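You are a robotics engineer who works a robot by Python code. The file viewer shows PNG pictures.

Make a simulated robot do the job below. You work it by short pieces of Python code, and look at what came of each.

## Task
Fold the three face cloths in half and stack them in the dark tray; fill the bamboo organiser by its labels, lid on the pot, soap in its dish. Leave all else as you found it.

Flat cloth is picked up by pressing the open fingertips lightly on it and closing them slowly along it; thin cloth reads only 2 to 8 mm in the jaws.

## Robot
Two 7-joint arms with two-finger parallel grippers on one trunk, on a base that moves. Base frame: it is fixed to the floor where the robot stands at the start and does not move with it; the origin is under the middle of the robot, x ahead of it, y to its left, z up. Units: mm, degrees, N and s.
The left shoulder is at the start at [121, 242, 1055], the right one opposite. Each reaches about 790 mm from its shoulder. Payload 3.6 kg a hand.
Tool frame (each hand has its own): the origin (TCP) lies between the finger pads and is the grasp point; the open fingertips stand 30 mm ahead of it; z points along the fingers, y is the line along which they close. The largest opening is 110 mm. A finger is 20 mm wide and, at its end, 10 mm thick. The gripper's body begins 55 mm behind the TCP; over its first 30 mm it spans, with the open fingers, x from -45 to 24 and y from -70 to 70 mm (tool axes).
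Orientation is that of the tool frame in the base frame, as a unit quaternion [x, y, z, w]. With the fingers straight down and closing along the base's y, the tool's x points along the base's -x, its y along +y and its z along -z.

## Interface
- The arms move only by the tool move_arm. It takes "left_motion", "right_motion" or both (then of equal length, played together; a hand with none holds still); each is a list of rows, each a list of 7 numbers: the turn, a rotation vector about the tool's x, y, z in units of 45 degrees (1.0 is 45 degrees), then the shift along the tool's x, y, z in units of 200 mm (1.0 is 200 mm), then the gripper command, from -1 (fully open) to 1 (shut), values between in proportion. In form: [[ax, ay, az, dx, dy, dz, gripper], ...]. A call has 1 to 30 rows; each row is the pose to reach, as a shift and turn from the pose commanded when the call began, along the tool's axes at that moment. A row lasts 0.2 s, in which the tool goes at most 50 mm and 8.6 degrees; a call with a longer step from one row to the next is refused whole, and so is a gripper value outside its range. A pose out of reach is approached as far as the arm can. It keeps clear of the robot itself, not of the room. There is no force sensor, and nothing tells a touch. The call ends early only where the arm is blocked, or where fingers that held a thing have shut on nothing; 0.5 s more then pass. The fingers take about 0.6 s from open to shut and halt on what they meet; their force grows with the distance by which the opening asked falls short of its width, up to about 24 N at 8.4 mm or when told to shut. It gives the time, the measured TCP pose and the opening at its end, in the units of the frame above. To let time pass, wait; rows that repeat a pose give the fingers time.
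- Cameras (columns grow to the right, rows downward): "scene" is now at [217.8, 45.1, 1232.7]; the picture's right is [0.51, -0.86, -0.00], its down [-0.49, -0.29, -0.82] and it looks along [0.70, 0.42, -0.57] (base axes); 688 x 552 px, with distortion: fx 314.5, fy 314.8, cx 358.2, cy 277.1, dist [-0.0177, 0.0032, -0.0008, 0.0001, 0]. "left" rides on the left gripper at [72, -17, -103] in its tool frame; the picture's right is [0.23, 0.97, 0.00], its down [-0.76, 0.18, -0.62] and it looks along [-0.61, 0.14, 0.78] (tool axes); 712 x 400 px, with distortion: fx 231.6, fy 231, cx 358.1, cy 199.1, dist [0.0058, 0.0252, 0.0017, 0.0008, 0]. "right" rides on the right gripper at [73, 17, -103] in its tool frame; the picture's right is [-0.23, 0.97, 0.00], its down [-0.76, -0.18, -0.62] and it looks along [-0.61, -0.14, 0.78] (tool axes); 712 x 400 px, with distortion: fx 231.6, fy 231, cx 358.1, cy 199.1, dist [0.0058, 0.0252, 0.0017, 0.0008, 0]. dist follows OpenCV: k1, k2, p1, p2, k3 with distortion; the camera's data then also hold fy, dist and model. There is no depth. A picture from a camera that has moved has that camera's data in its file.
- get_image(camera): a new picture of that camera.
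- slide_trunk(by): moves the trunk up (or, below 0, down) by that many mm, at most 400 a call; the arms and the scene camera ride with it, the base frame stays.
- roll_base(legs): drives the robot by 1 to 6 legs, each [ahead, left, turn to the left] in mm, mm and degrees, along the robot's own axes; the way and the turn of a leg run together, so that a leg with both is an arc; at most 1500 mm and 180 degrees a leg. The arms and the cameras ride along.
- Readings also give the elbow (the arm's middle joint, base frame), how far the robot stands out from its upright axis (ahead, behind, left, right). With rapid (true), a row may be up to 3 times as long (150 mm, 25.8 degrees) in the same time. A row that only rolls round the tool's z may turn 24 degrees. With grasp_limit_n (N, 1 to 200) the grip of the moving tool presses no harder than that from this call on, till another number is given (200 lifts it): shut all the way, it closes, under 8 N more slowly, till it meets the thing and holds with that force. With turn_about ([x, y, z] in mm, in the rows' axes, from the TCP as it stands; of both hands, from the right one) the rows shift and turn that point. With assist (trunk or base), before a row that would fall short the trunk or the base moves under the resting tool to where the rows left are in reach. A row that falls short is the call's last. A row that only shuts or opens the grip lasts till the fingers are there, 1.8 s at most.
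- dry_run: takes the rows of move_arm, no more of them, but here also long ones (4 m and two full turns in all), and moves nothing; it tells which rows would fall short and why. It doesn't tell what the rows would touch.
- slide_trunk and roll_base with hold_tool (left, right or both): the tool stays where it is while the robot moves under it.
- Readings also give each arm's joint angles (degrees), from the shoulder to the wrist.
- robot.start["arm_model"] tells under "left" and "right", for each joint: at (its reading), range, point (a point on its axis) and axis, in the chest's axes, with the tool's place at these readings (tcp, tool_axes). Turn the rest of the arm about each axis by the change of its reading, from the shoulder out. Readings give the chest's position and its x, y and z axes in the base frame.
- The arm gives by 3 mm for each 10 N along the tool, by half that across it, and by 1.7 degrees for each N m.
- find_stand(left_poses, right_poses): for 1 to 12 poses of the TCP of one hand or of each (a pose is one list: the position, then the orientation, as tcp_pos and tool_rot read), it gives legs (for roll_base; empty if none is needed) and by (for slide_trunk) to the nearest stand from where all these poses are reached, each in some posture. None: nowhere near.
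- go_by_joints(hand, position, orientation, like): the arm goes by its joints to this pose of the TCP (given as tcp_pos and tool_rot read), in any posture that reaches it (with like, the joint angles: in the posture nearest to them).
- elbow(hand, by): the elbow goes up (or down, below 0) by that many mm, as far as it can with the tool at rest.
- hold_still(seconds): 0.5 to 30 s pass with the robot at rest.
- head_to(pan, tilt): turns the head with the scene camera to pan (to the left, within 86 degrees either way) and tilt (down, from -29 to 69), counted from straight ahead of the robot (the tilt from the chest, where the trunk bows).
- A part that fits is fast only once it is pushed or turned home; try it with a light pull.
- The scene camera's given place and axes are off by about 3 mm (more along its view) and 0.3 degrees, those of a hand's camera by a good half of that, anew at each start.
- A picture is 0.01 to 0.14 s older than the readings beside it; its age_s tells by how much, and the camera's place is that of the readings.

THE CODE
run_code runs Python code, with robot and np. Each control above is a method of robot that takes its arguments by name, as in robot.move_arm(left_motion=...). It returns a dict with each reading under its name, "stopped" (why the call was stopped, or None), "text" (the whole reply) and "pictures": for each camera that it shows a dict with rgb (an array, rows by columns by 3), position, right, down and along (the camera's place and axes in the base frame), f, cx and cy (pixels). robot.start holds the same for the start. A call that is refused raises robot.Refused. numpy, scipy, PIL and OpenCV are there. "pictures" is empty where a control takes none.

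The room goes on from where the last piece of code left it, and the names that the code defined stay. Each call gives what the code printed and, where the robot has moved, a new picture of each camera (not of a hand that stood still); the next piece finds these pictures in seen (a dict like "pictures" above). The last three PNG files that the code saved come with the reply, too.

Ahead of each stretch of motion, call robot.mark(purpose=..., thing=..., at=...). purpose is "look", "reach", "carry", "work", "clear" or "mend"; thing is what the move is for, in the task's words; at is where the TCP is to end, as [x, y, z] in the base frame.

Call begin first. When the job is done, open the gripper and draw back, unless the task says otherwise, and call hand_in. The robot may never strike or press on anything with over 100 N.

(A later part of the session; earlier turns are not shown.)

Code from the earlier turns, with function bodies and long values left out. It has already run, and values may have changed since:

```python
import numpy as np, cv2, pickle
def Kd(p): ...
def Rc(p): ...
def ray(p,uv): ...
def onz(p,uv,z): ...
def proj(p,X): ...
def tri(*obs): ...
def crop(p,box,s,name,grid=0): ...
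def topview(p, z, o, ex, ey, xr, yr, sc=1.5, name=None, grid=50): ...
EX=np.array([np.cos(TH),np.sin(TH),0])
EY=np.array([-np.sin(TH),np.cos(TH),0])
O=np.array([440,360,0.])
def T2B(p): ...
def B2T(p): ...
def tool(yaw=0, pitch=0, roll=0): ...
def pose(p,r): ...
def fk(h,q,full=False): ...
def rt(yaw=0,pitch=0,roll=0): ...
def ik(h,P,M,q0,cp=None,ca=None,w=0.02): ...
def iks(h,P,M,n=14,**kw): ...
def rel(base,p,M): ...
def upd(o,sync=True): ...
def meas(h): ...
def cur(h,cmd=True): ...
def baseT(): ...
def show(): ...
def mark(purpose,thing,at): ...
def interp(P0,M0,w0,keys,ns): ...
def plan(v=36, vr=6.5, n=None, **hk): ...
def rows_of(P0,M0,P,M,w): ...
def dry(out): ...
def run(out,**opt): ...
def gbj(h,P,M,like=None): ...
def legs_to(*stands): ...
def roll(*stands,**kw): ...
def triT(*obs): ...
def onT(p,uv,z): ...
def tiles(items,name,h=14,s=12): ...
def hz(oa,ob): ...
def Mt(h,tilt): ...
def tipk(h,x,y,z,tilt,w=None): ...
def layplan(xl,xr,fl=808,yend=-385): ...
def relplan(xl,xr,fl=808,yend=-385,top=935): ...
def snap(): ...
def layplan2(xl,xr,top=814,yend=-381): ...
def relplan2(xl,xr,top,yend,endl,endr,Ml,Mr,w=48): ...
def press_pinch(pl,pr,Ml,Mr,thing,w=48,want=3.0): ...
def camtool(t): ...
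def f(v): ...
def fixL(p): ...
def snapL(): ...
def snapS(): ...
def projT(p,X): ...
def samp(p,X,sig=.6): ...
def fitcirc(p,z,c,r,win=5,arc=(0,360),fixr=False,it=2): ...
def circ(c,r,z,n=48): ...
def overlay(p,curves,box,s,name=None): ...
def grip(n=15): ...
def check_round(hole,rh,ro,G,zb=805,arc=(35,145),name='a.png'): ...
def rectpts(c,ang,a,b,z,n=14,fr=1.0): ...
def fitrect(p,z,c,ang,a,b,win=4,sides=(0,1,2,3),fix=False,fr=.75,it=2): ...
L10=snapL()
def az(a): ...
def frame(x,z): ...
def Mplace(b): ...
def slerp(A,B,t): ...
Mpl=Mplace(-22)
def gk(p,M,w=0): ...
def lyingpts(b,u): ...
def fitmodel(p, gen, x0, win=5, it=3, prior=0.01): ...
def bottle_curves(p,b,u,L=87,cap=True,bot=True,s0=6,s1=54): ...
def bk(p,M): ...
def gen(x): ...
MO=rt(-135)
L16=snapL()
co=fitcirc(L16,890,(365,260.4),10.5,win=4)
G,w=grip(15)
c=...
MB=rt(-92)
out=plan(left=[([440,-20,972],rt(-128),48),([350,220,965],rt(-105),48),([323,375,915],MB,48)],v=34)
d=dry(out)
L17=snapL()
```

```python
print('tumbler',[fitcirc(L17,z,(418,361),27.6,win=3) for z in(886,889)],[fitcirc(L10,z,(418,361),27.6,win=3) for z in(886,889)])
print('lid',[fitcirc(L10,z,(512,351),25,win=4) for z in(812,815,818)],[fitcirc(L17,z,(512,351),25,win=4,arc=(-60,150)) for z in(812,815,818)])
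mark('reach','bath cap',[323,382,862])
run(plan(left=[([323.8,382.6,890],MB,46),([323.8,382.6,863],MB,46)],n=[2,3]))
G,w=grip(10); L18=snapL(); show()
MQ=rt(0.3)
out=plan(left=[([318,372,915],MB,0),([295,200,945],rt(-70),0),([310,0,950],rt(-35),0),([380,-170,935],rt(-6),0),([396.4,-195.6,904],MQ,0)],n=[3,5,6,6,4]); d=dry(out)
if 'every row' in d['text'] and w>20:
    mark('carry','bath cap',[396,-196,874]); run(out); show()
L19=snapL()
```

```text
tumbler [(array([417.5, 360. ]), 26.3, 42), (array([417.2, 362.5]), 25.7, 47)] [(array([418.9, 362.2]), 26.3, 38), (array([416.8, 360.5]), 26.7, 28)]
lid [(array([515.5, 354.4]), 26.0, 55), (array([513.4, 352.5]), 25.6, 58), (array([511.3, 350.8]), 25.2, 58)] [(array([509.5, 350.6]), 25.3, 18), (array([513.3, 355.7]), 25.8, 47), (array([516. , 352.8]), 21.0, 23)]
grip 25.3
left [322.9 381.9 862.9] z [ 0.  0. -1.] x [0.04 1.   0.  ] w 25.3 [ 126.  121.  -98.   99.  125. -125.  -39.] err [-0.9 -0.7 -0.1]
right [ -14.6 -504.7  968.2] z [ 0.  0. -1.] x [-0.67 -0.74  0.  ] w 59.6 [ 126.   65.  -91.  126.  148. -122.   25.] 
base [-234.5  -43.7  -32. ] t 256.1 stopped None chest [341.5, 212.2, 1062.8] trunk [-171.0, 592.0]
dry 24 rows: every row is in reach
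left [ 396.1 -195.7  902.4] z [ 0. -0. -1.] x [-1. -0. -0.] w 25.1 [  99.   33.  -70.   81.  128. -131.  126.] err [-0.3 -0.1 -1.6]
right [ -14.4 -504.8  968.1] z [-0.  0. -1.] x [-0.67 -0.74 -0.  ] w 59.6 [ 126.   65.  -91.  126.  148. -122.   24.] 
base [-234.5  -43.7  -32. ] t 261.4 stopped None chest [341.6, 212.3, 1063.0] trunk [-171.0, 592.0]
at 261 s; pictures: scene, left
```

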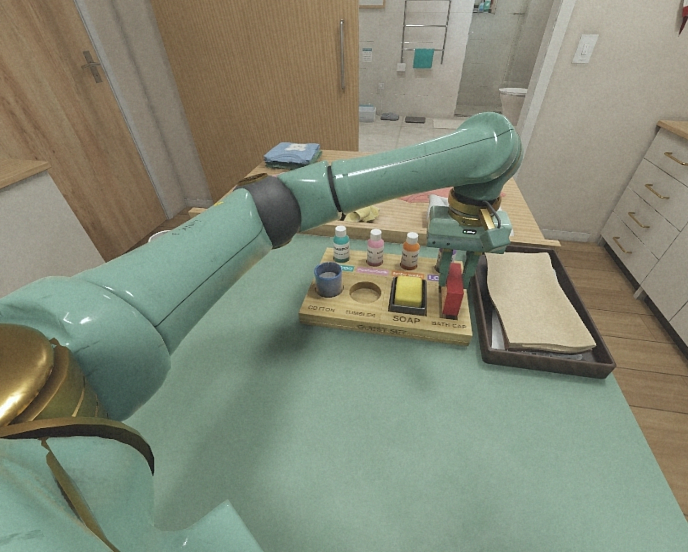

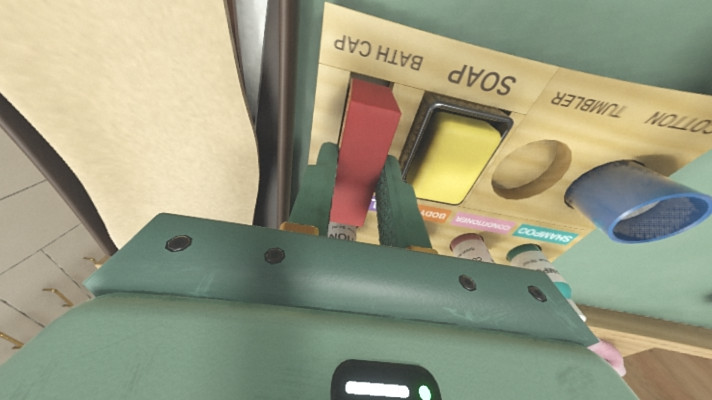

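```python
P=cur('left',False)[0]; dz=P[2]-G[2]
bx=fitrect(L19,850+dz,P,0.3,79.5,26,win=2.5); print('top',bx,P)
print('holes',fitcirc(L19,832,(394.8,-46.8),29.6,win=3))
overlay(L19,[rectpts(bx[0][:2],bx[0][2],bx[0][3],bx[0][4],850+dz),rectpts(bx[0][:2],bx[0][2],bx[0][3],bx[0][4],803.3+dz),rectpts((396.2,-196.1),0.3,84.3,30,832)],(325,60,425,130),12,'a.png');
```

```text
top (array([ 395.7, -196.4,    0.4,   79.9,   24.6]), [19, 18, 20, 11]) [ 396.15 -195.71  902.4 ]
holes (array([394.3, -47.6]), 29.6, 70)
at 261 s; pictures: a.png
```

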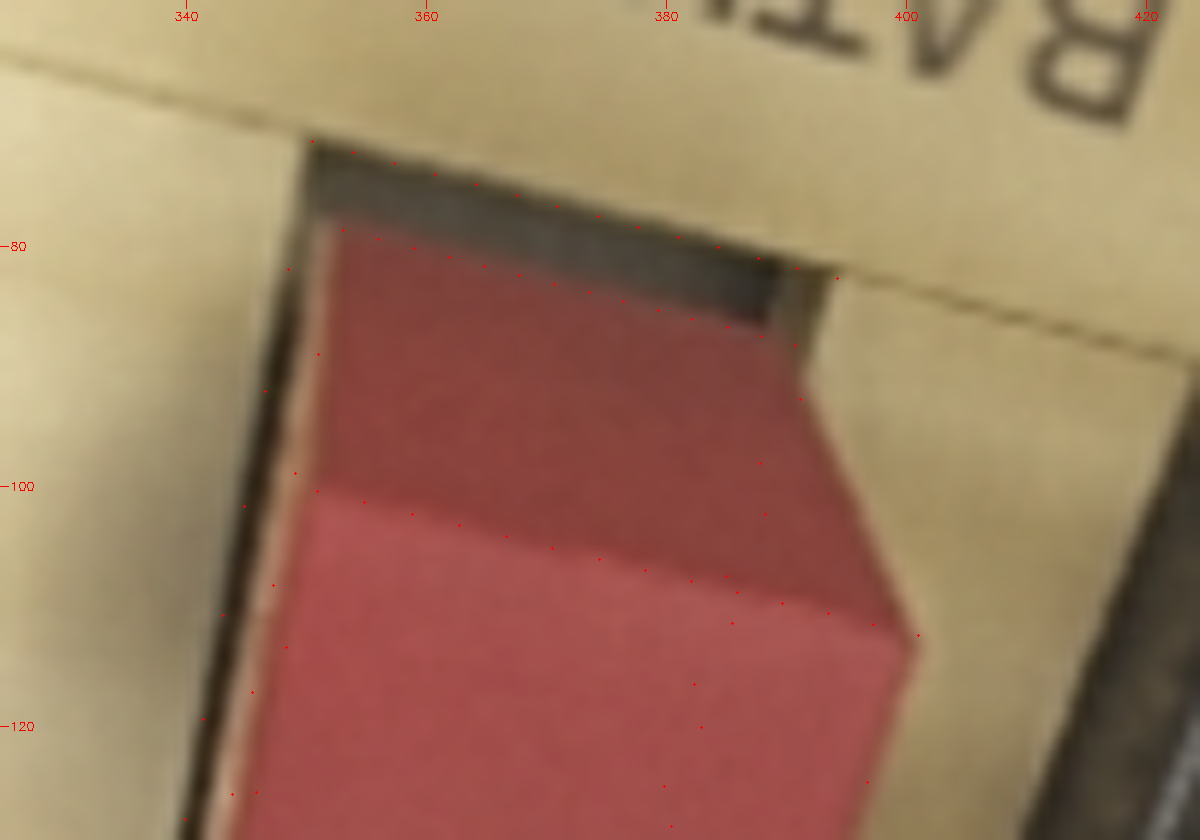

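```python
c=cur('left')[0]
mark('carry','bath cap',[396,-196,875])
run(plan(left=[([c[0]+.5,c[1]+.4,G[2]+21],MQ,0),([c[0]+.5,c[1]+.4,G[2]+12.4],MQ,0)],n=[3,2])); show()
Lb=snapL(); crop(Lb,(290,50,450,240),5,'a.png',20)
if abs(cur('left',False)[0][2]-cur('left')[0][2])<1.5:
    mark('clear','bath cap',[396,-196,935])
    run(plan(left=[(None,None,40),([392,-194,935],MQ,42)],n=[1,3]))
    MT=rt(-45)
    out=plan(left=[([370,-60,965],rt(-10),55),([385,200,968],rt(-32),70),([417,358,935],MT,76)],v=34); d=dry(out)
    if 'every row' in d['text']:
        mark('reach','tumbler',[418,361,890]); run(out); show()
L20=snapL(); print([fitcirc(L20,z,(417.8,361),27.6,win=1.6) for z in(885,887,889)])
```

```text
left [ 396.5 -195.4  876.5] z [ 0.  0. -1.] x [-1. -0.  0.] w 25.1 [  95.   33.  -70.   81.  124. -128.  123.] err [-0.4 -0.2  1.2]
right [ -14.7 -504.5  968.3] z [ 0.  0. -1.] x [-0.67 -0.74  0.  ] w 59.6 [ 126.   65.  -91.  126.  148. -122.   24.] 
base [-234.5  -43.7  -31.9] t 262.7 stopped None chest [341.1, 212.6, 1063.2] trunk [-171.0, 592.0]
dry 18 rows: every row is in reach
left [416.4 358.6 934.6] z [-0. -0. -1.] x [-0.71  0.7   0.  ] w 76.1 [ 105.  101.  -76.   79.  134. -128.   11.] err [-0.6  0.6 -0.4]
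right [ -14.3 -504.6  968.2] z [ 0.  0. -1.] x [-0.67 -0.74  0.  ] w 59.6 [ 126.   65.  -91.  126.  148. -122.   24.] 
base [-234.5  -43.7  -32. ] t 268.4 stopped None chest [341.3, 212.7, 1063.3] trunk [-171.0, 592.0]
[(array([418.7, 361. ]), 28.2, 51), (array([417.8, 361.4]), 27.9, 55), (array([417. , 361.8]), 27.5, 60)]
at 268 s; pictures: scene, left, a.png
```

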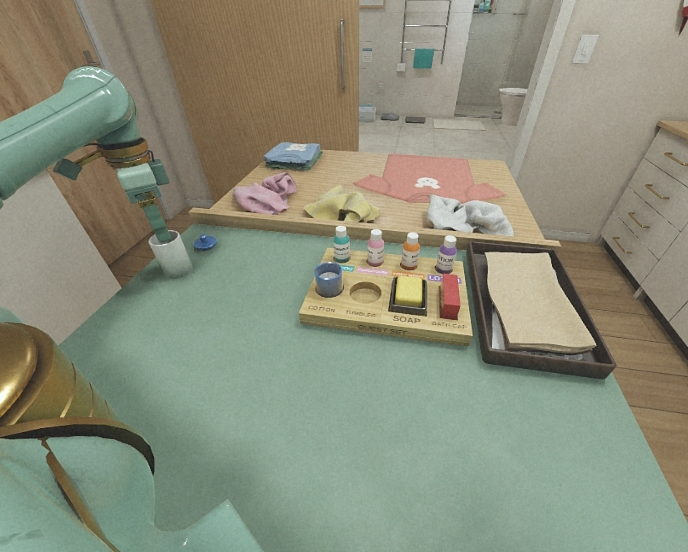

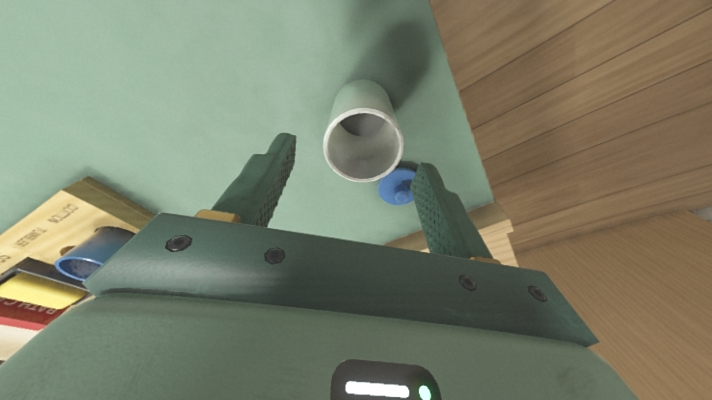

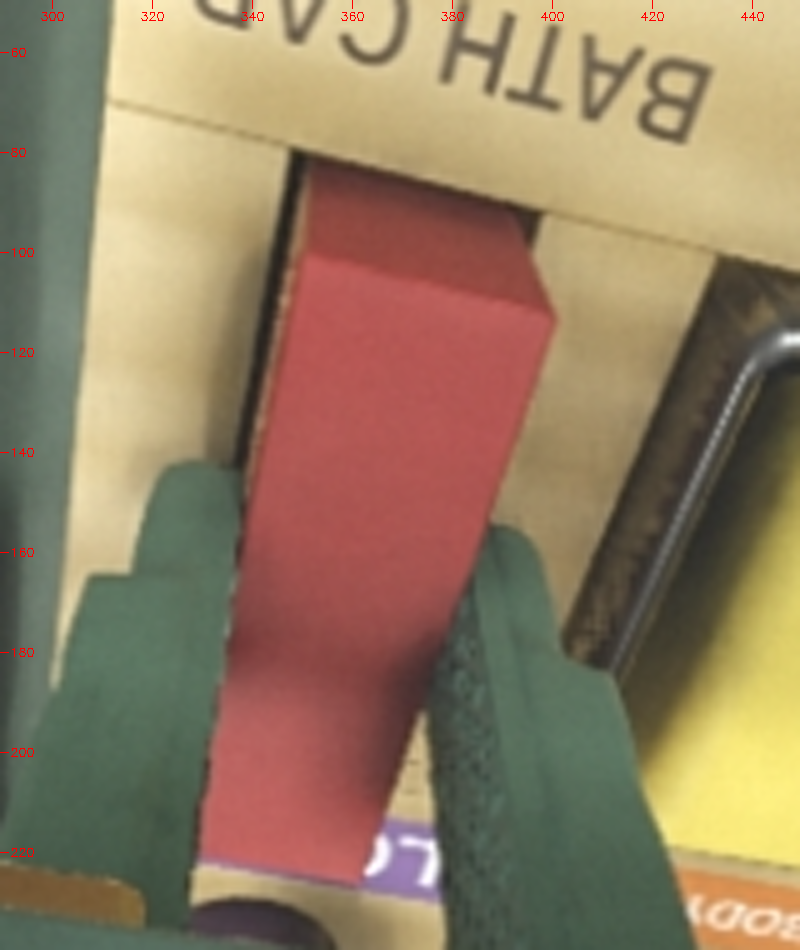

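```python
mark('reach','tumbler',[417.4,361.6,885])
run(plan(left=[([418,361.2,886],MT,76)],n=[4]))
G,w=grip(15)
out=plan(left=[([414,352,935],MT,0),([375,200,972],MT,0),([355,30,978],MT,0),([388,-44,962],MT,0),([394.8,-46.8,927],MT,0)],n=[3,5,5,3,3]); d=dry(out)
if 'every row' in d['text'] and w>45:
    mark('carry','tumbler',[394.5,-47,898]); run(out)
    e,q,L=check_round((394.5,-47.2),29.6,27.6,G,zb=804.5,arc=(90,200)); print(e,q); show()
```

```text
grip 55.2
dry 19 rows: every row is in reach
tcp [394.7 -47.4 925.7] hole (array([394.3, -46.9]), 29.6, 72) bottom (array([394.3, -47.7]), 27.6, 72)
[0.  0.8] 72
left [394.7 -47.4 925.7] z [ 0.  0. -1.] x [-0.71  0.71 -0.  ] w 55.2 [  99.   59.  -69.  102.  137. -132.   77.] err [-0.1 -0.6 -1.3]
right [ -14.2 -504.7  968.2] z [-0.  0. -1.] x [-0.67 -0.74 -0.  ] w 59.6 [ 125.   65.  -91.  126.  148. -122.   24.] 
base [-234.5  -43.7  -32. ] t 275.0 stopped None chest [341.1, 212.6, 1064.1] trunk [-171.0, 592.0]
at 275 s; pictures: scene, left, a.png
```

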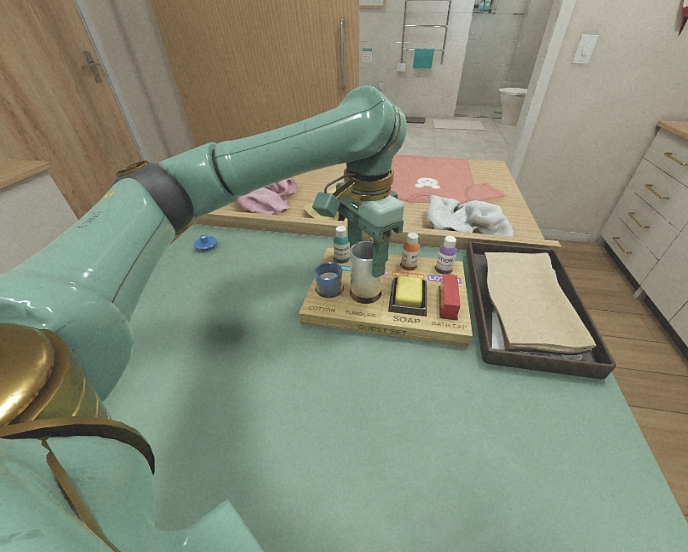

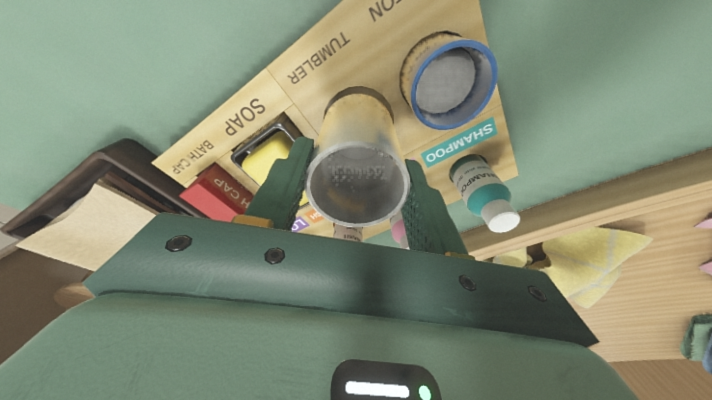

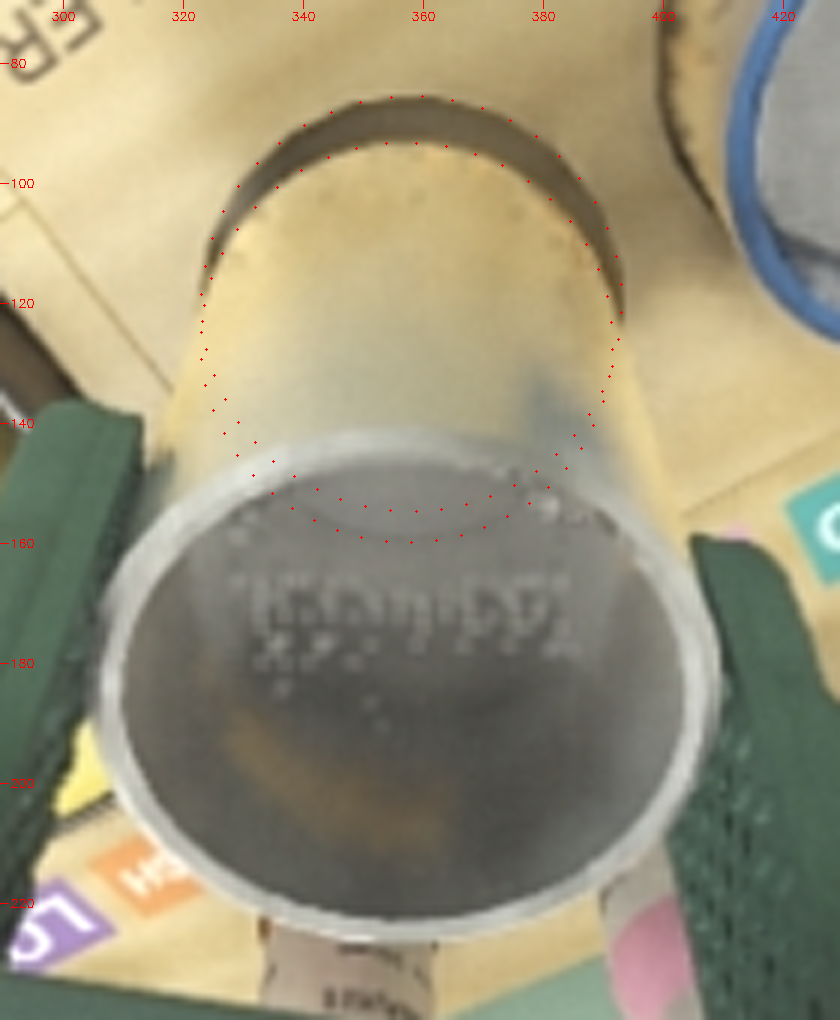

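```python
c=cur('left')[0]; print(c,e,G)
mark('carry','tumbler',[394.5,-46,898])
run(plan(left=[([c[0]+e[0],c[1]+e[1],G[2]+20],MT,0),([c[0]+e[0],c[1]+e[1],G[2]+12.6],MT,0)],n=[3,2])); show()
```

```text
[394.8 -46.8 927. ] [0.  0.8] [417.47 360.87 885.8 ]
left [394.6 -46.1 898.3] z [ 0. -0. -1.] x [-0.71  0.71 -0.  ] w 55.2 [  94.   59.  -68.  102.  132. -128.   74.] err [-0.2 -0.1 -0.1]
right [ -14.4 -504.8  968.2] z [ 0.  0. -1.] x [-0.67 -0.74  0.  ] w 59.6 [ 125.   65.  -91.  126.  148. -122.   24.] 
base [-234.5  -43.7  -32. ] t 276.2 stopped None chest [340.9, 212.4, 1064.2] trunk [-171.0, 592.0]
at 276 s; pictures: scene, left
```

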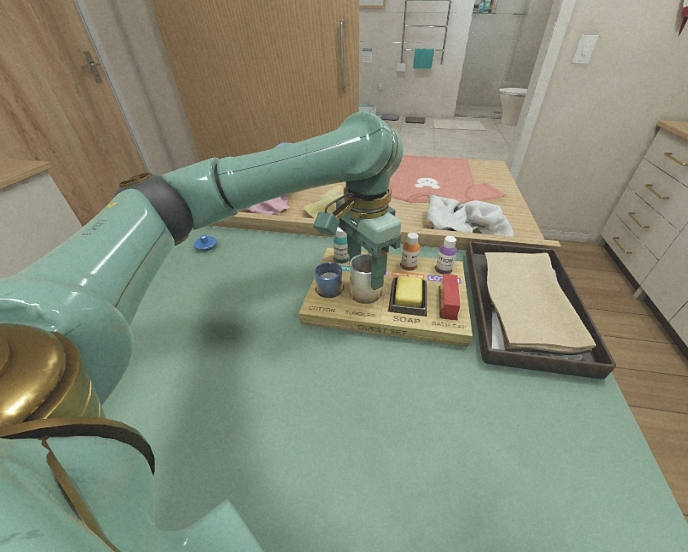

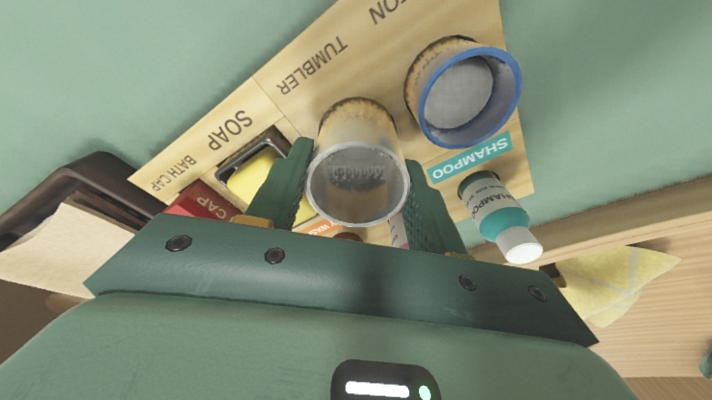

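```python
import inspect
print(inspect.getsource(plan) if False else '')
c=cur('left')[0]; print(c)
ML=rt(-90)
out=plan(left=[([c[0],c[1],c[2]],MT,70),([c[0],c[1],965],MT,70),([470,200,965],rt(-72),50),([513,352.5,900],ML,44)],v=34)
d=dry(out); print(d['text'][:900])
p=snapS()
crop(p,(170,215,250,275),8,'lid.png') if False else None
from PIL import Image
Image.fromarray(p['rgb'][215:275,170:250]).resize((800,600),Image.BICUBIC).save('lid.png')
Image.fromarray(p['rgb'][220:350,290:480]).resize((1140,780),Image.BICUBIC).save('org.png')
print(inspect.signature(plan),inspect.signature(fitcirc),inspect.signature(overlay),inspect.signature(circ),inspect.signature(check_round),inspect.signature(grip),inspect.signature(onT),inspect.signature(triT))
```

```text
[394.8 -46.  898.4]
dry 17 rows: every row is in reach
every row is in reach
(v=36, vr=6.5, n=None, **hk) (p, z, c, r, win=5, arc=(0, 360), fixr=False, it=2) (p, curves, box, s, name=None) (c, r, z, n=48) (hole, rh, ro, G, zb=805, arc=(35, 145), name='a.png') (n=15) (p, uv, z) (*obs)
at 276 s; pictures: scene, lid.png, org.png
```

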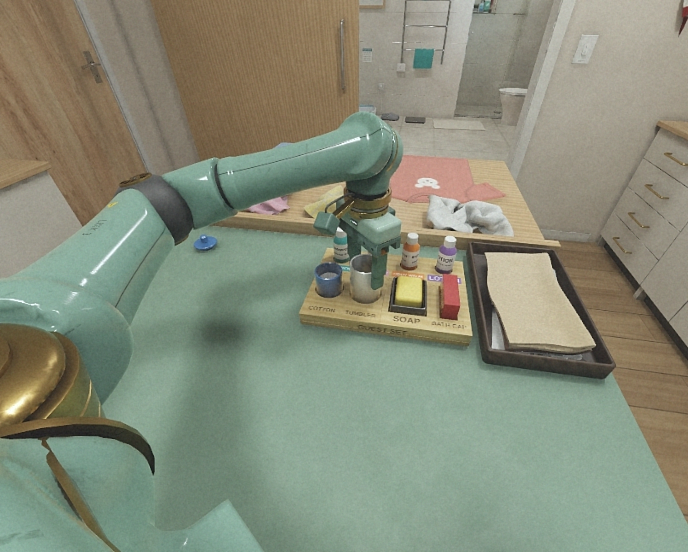

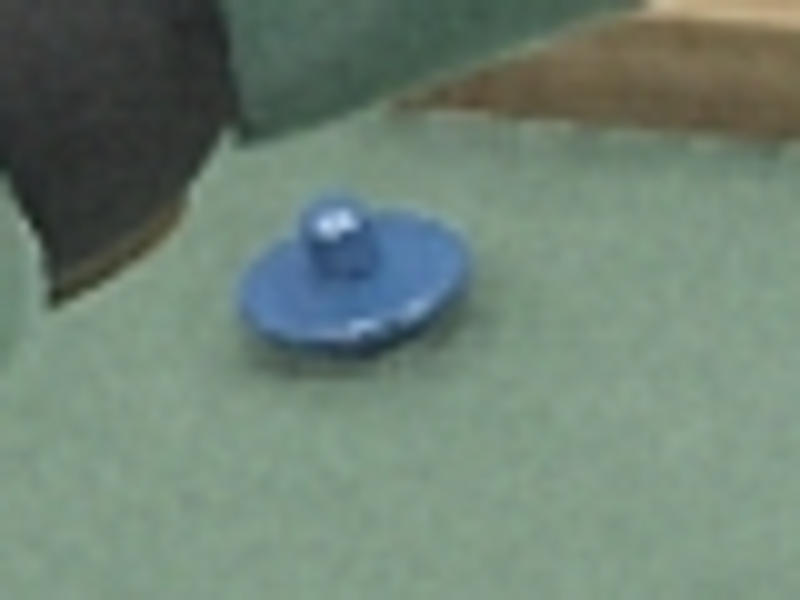

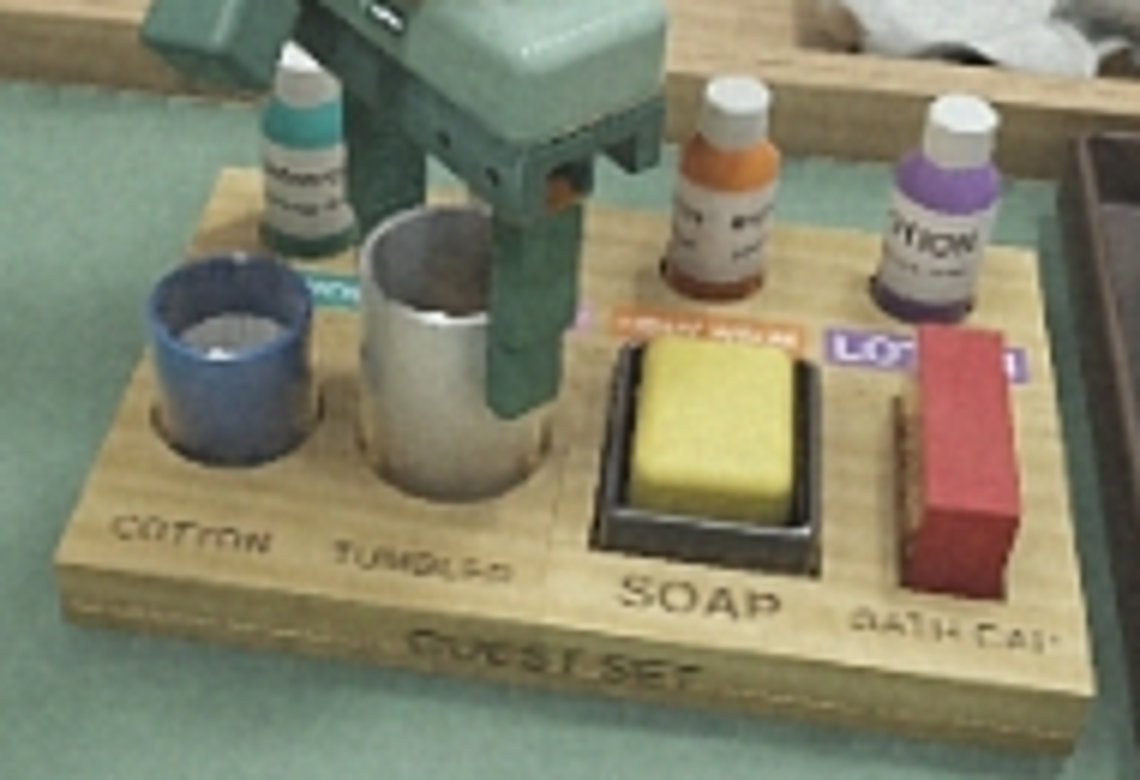

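```python
pPot0=snapL()
c=cur('left')[0]
mark('clear','tumbler',[c[0],c[1],965])
run(plan(left=[([c[0],c[1],c[2]],MT,70)],n=[2]))
run(plan(left=[([c[0],c[1],965],MT,70)],v=30))
pPot1=snapL()
mark('reach','lid of the pot',[513,352.5,890])
run(plan(left=[([455,170,970],rt(-70),56),([505,330,925],rt(-87),46),([513,352.5,890],ML,44)],v=34)); show()
pLid=snapL()
Image.fromarray(pPot1['rgb']).save('pot1.png')
```

```text
left [512.2 352.6 890.1] z [ 0.  0. -1.] x [0. 1. 0.] w 43.1 [  82.   78.  -47.   46.  116. -124.  -51.] err [-0.8  0.1  0.1]
right [ -14.4 -504.5  968.3] z [ 0.  0. -1.] x [-0.67 -0.74  0.  ] w 59.6 [ 125.   65.  -91.  126.  148. -122.   24.] 
base [-234.5  -43.7  -32. ] t 281.7 stopped None chest [340.8, 212.6, 1064.3] trunk [-171.0, 592.0]
at 282 s; pictures: scene, left, pot1.png
```

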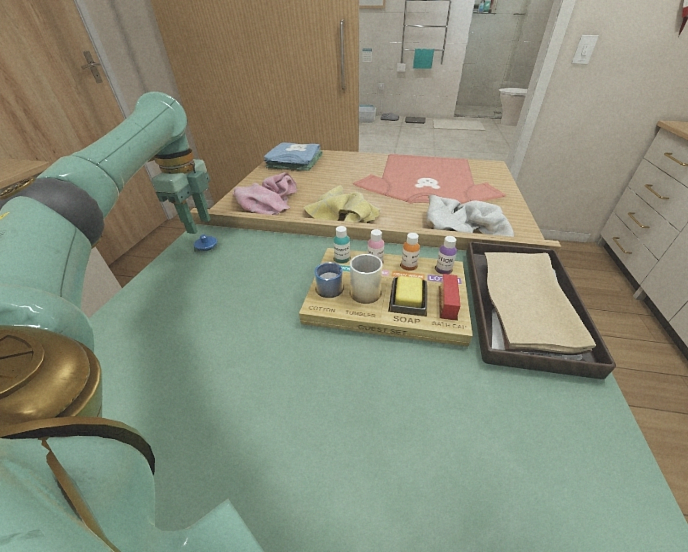

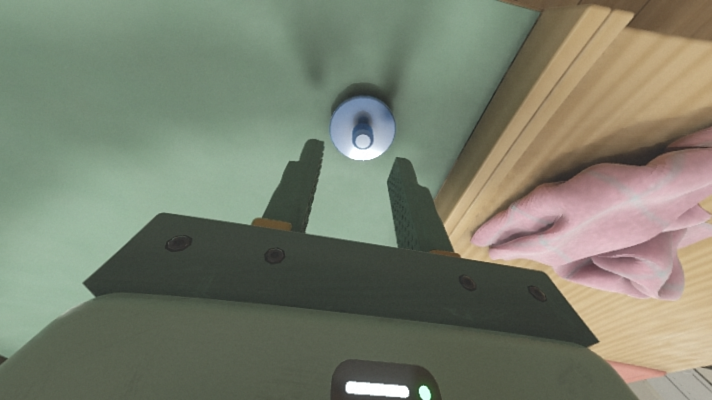

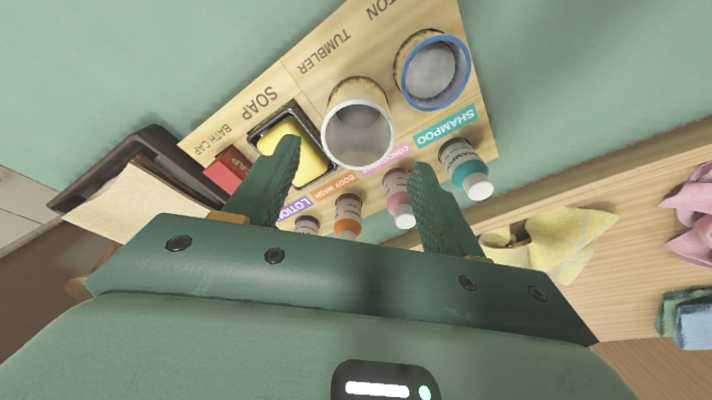

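```python
pS=snapS()
for z in (811,813,815,817):
    print(z, fitcirc(pLid,z,(513,352.5),25.3,win=5))
Image.fromarray(pLid['rgb'][70:180,310:420]).resize((990,990),Image.BICUBIC).save('a.png')
Image.fromarray(pS['rgb'][222:262,185:225]).resize((960,960),Image.BICUBIC).save('b.png')
print(pLid['position'], B2T(pLid['position']) if True else '')
```

```text
811 (array([516.4, 353.5]), 25.7, 72)
813 (array([516.2, 354.3]), 25.4, 72)
815 (array([516. , 355.1]), 25.1, 72)
817 (array([515.7, 355.9]), 24.8, 72)
[743.59 937.49 990.5 ] [496.34 423.45 990.5 ]
at 282 s; pictures: a.png, b.png
```

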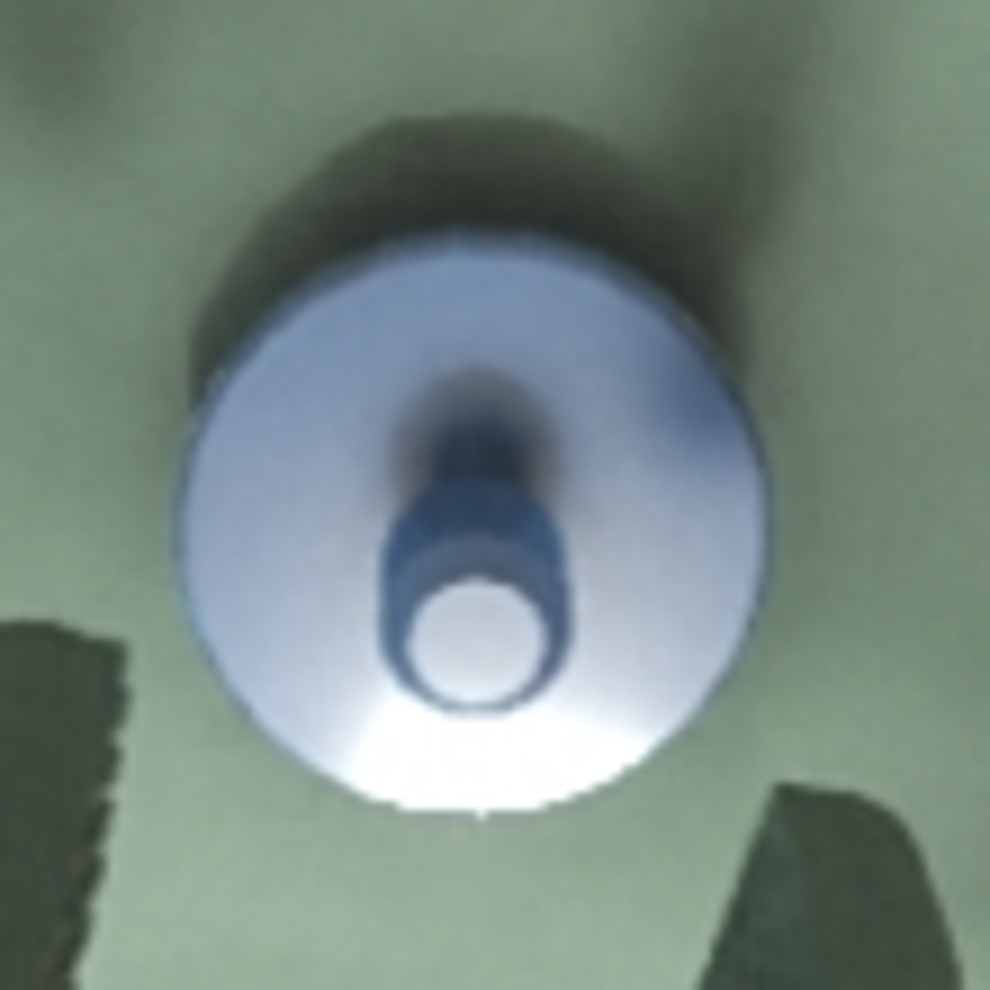

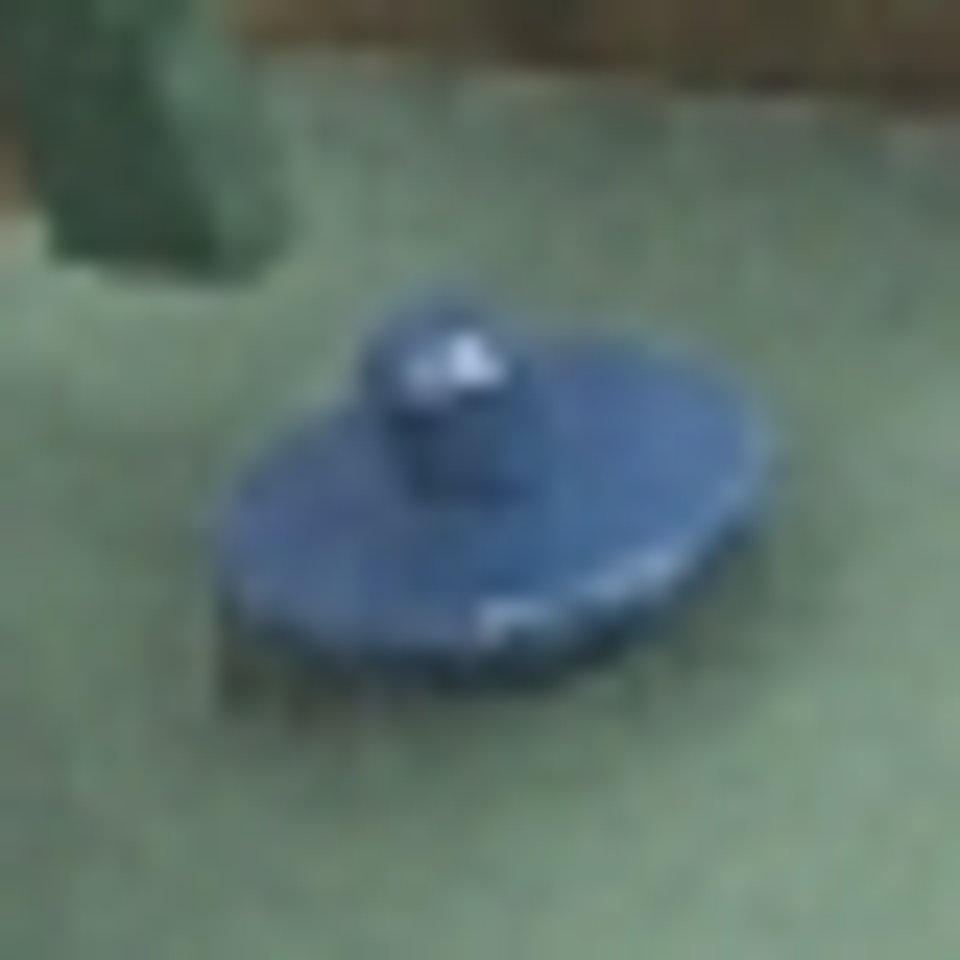

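```python
uvk=(310+478/9-.5,70+642/9-.5)
for z in (826,828,830,832,834): print(z,onT(pLid,uvk,z))
# disc top centre in hand cam
uvd=(310+476/9-.5,70+533/9-.5)
for z in (811,813,815,817): print(z,onT(pLid,uvd,z))
uvS=(185+492/24-.5,222+492/24-.5)
uvkS=(185+445/24-.5,222+350/24-.5)
try:
    print(triT((pLid,uvd),(pS,uvS)), triT((pLid,uvk),(pS,uvkS)))
except Exception as ex: print(ex)
for z in (811,813,815,817): print(z,onT(pS,uvS,z))
print(fitcirc(pPot0,873,(393.8,21),24.7,win=4), fitcirc(pPot1,873,(393.8,21),24.7,win=4))
for z in (869,871,873,875,877): print(z,fitcirc(pPot0,z,(393.8,21),24.7,win=3), fitcirc(pPot1,z,(393.8,21),24.7,win=3))
overlay(pPot0,[circ((393.8,21),24.7,873)],(390,25,540,165),7,'a.png')
overlay(pPot1,[circ((393.8,21),24.7,873)],(380,15,490,125),8,'b.png')
```

```text
826 [516.9 352.2 826. ]
828 [516.6 353.  828. ]
830 [516.4 353.9 830. ]
832 [516.1 354.8 832. ]
834 [515.9 355.6 834. ]
811 [516.1 355.6 811. ]
813 [515.9 356.4 813. ]
815 [515.7 357.1 815. ]
817 [515.4 357.9 817. ]
(array([515.4, 356.7, 812.8]), [0.6, 0.6]) (array([515.2, 355. , 830.1]), [1.4, 1.4])
811 [517.  358.9 811. ]
813 [514.4 356.6 813. ]
815 [511.7 354.4 815. ]
817 [509.  352.1 817. ]
(array([394.1,  21. ]), 25.1, 67) (array([393.8,  20.8]), 25.0, 64)
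869 (array([395.5,  20.2]), 24.5, 43) (array([395.1,  21.3]), 25.6, 66)
871 (array([395.1,  21.5]), 25.5, 70) (array([394.4,  21.1]), 25.2, 64)
873 (array([394.1,  21. ]), 25.1, 68) (array([393.8,  20.8]), 25.0, 64)
875 (array([393.1,  20.6]), 24.7, 68) (array([393.1,  20.5]), 24.7, 65)
877 (array([392.1,  20.1]), 24.3, 67) (array([392.5,  20.1]), 24.5, 64)
at 282 s; pictures: a.png, b.png
```

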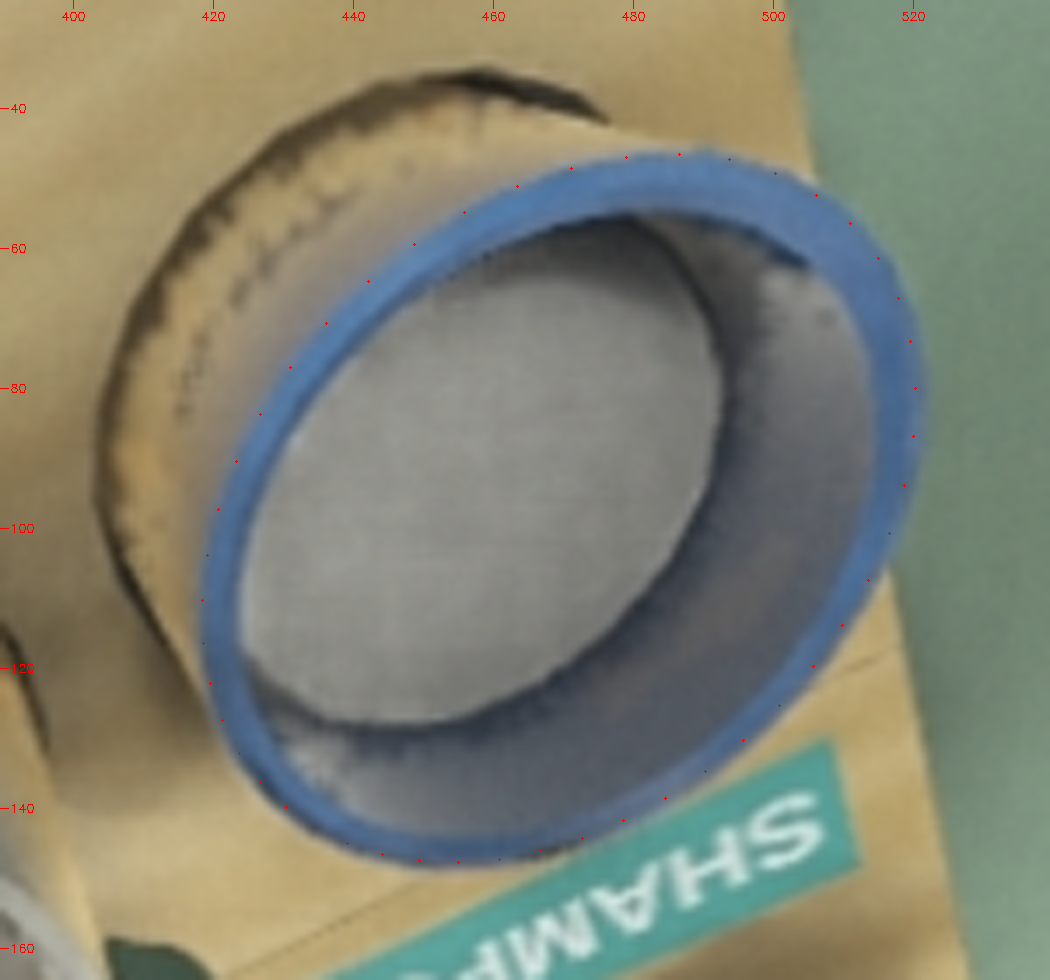

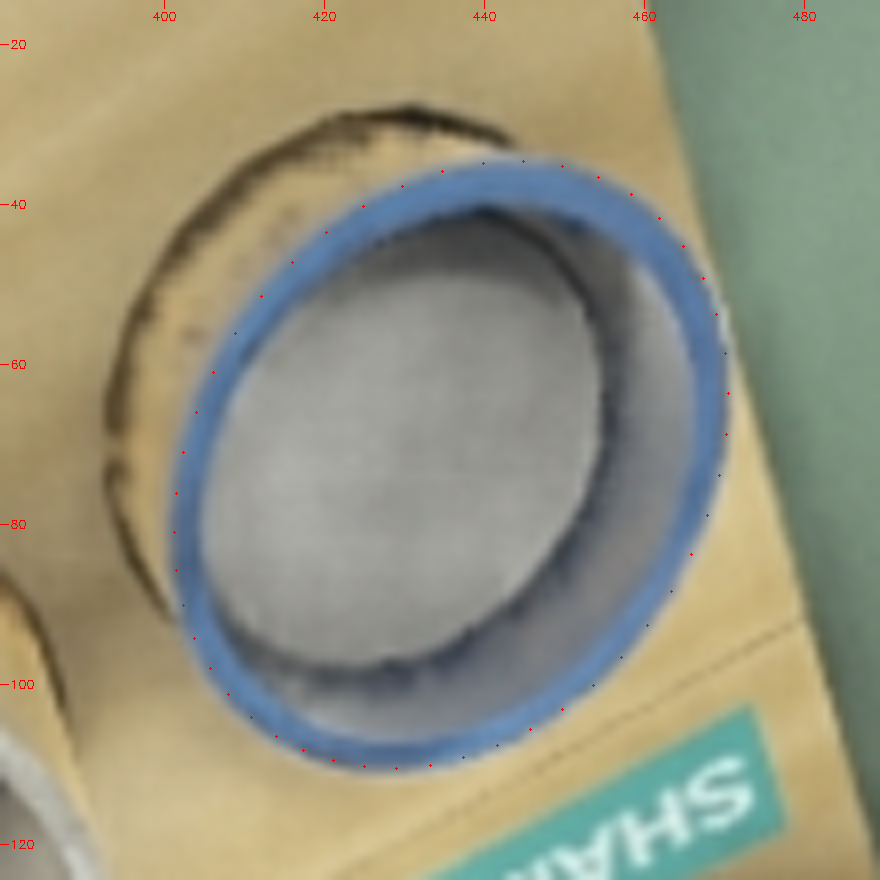

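```python
mark('reach','lid of the pot',[516,355.2,847.5])
run(plan(left=[([516.5,355.2,865],ML,38),([516.5,355.2,847.6],ML,36)],n=[2,2])); show()
p=snapL()
for z in (812,814,816): print(z, fitcirc(p,z,(516,355.3),25.3,win=4,arc=(20,160)))
Image.fromarray(p['rgb'][80:230,280:440]).resize((960,900),Image.BICUBIC).save('a.png')
```

```text
left [516.4 355.2 847.3] z [-0. -0. -1.] x [ 0.  1. -0.] w 37.2 [  76.   77.  -47.   42.  114. -114.  -58.] err [-0.1  0.  -0.3]
right [ -14.3 -504.6  968.2] z [-0.  0. -1.] x [-0.67 -0.74 -0.  ] w 59.6 [ 125.   65.  -91.  126.  148. -122.   24.] 
base [-234.5  -43.7  -32. ] t 282.9 stopped None chest [341.0, 212.7, 1064.2] trunk [-171.0, 592.0]
812 (array([516.2, 354.8]), 26.1, 44)
814 (array([516. , 355.9]), 25.7, 46)
816 (array([515.2, 353. ]), 27.3, 38)
at 283 s; pictures: scene, left, a.png
```

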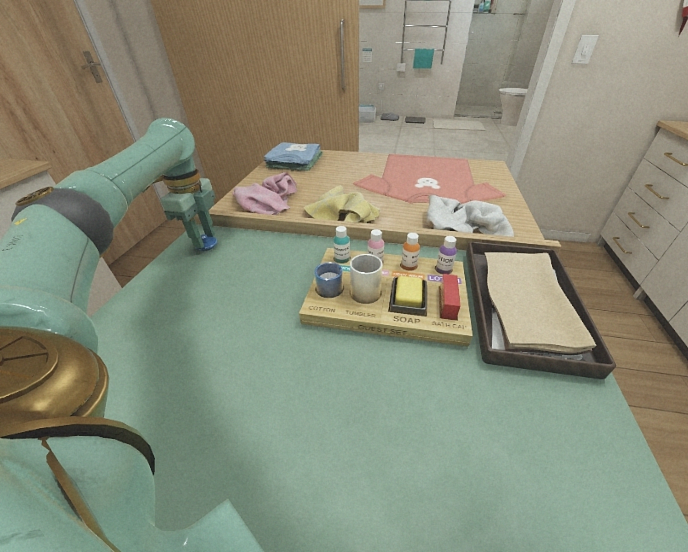

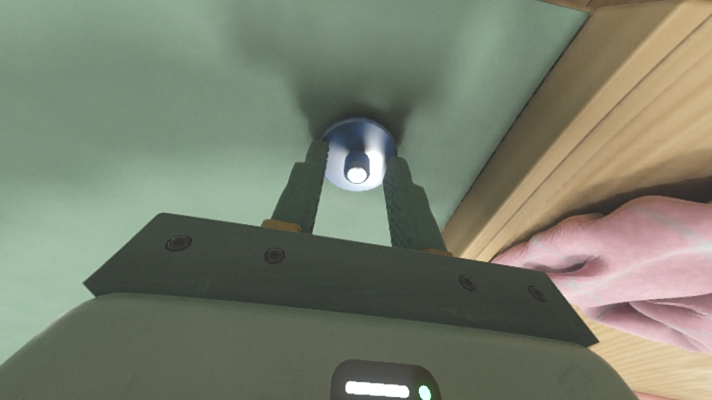

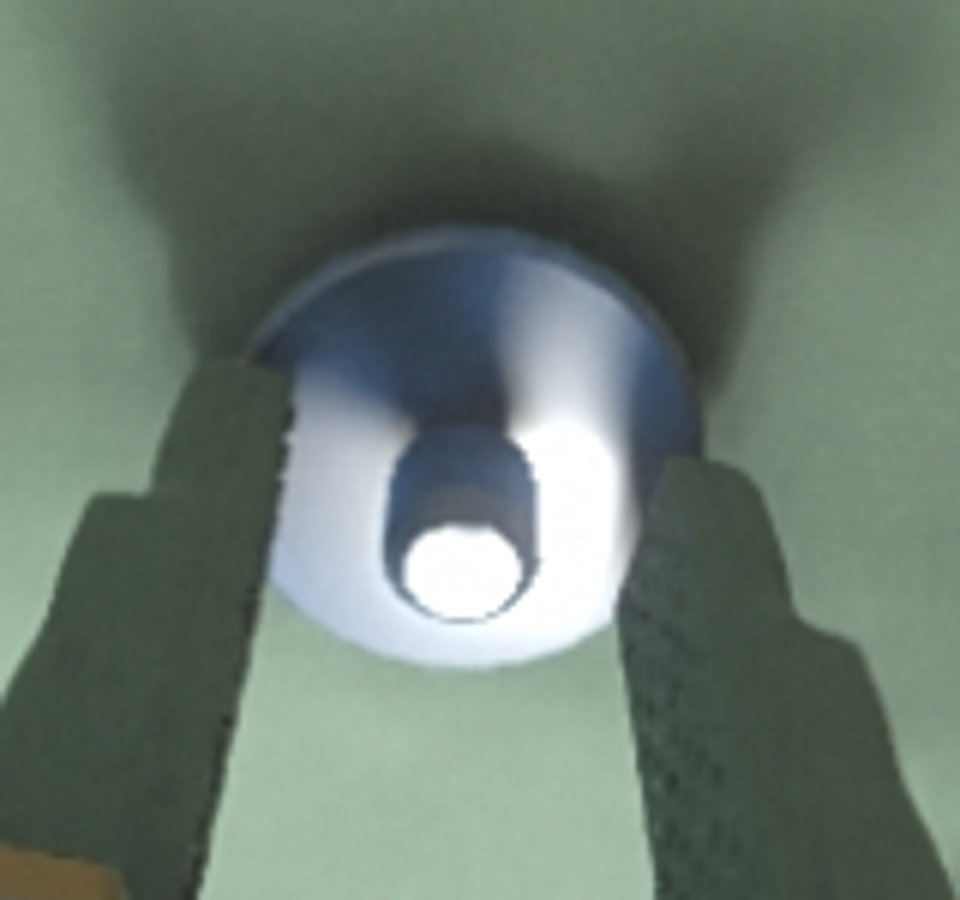

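```python
G,w=grip(20); print(G,w)
pG=snapL()
out=plan(left=[([516,354,890],ML,0),([470,220,960],ML,0),([400,50,960],ML,0),([393.8,20.8,934],ML,0)],v=32)
d=dry(out); print(d['text'][:200])
if 10<w<20 and 'every row' in d['text']:
    mark('carry','lid of the pot',[393.8,20.8,910])
    run(out); show()
    pH=snapL()
    Image.fromarray(np.hstack([pG['rgb'][70:220,280:440],pH['rgb'][70:220,280:440]])).resize((1600,750),Image.BICUBIC).save('a.png')
```

```text
grip 14.7
[516.09 355.14 847.3 ] 14.7
dry 15 rows: every row is in reach
every row is in reach
left [393.1  20.1 933.2] z [ 0. -0. -1.] x [ 0.  1. -0.] w 14.7 [  90.   69.  -58.  106.  141. -138.   30.] err [-0.7 -0.7 -0.8]
right [ -14.2 -504.6  968.2] z [-0.  0. -1.] x [-0.67 -0.74 -0.  ] w 59.6 [ 125.   65.  -91.  126.  148. -122.   24.] 
base [-234.5  -43.7  -32. ] t 287.4 stopped None chest [340.9, 212.7, 1064.2] trunk [-171.0, 592.0]
at 287 s; pictures: scene, left, a.png
```

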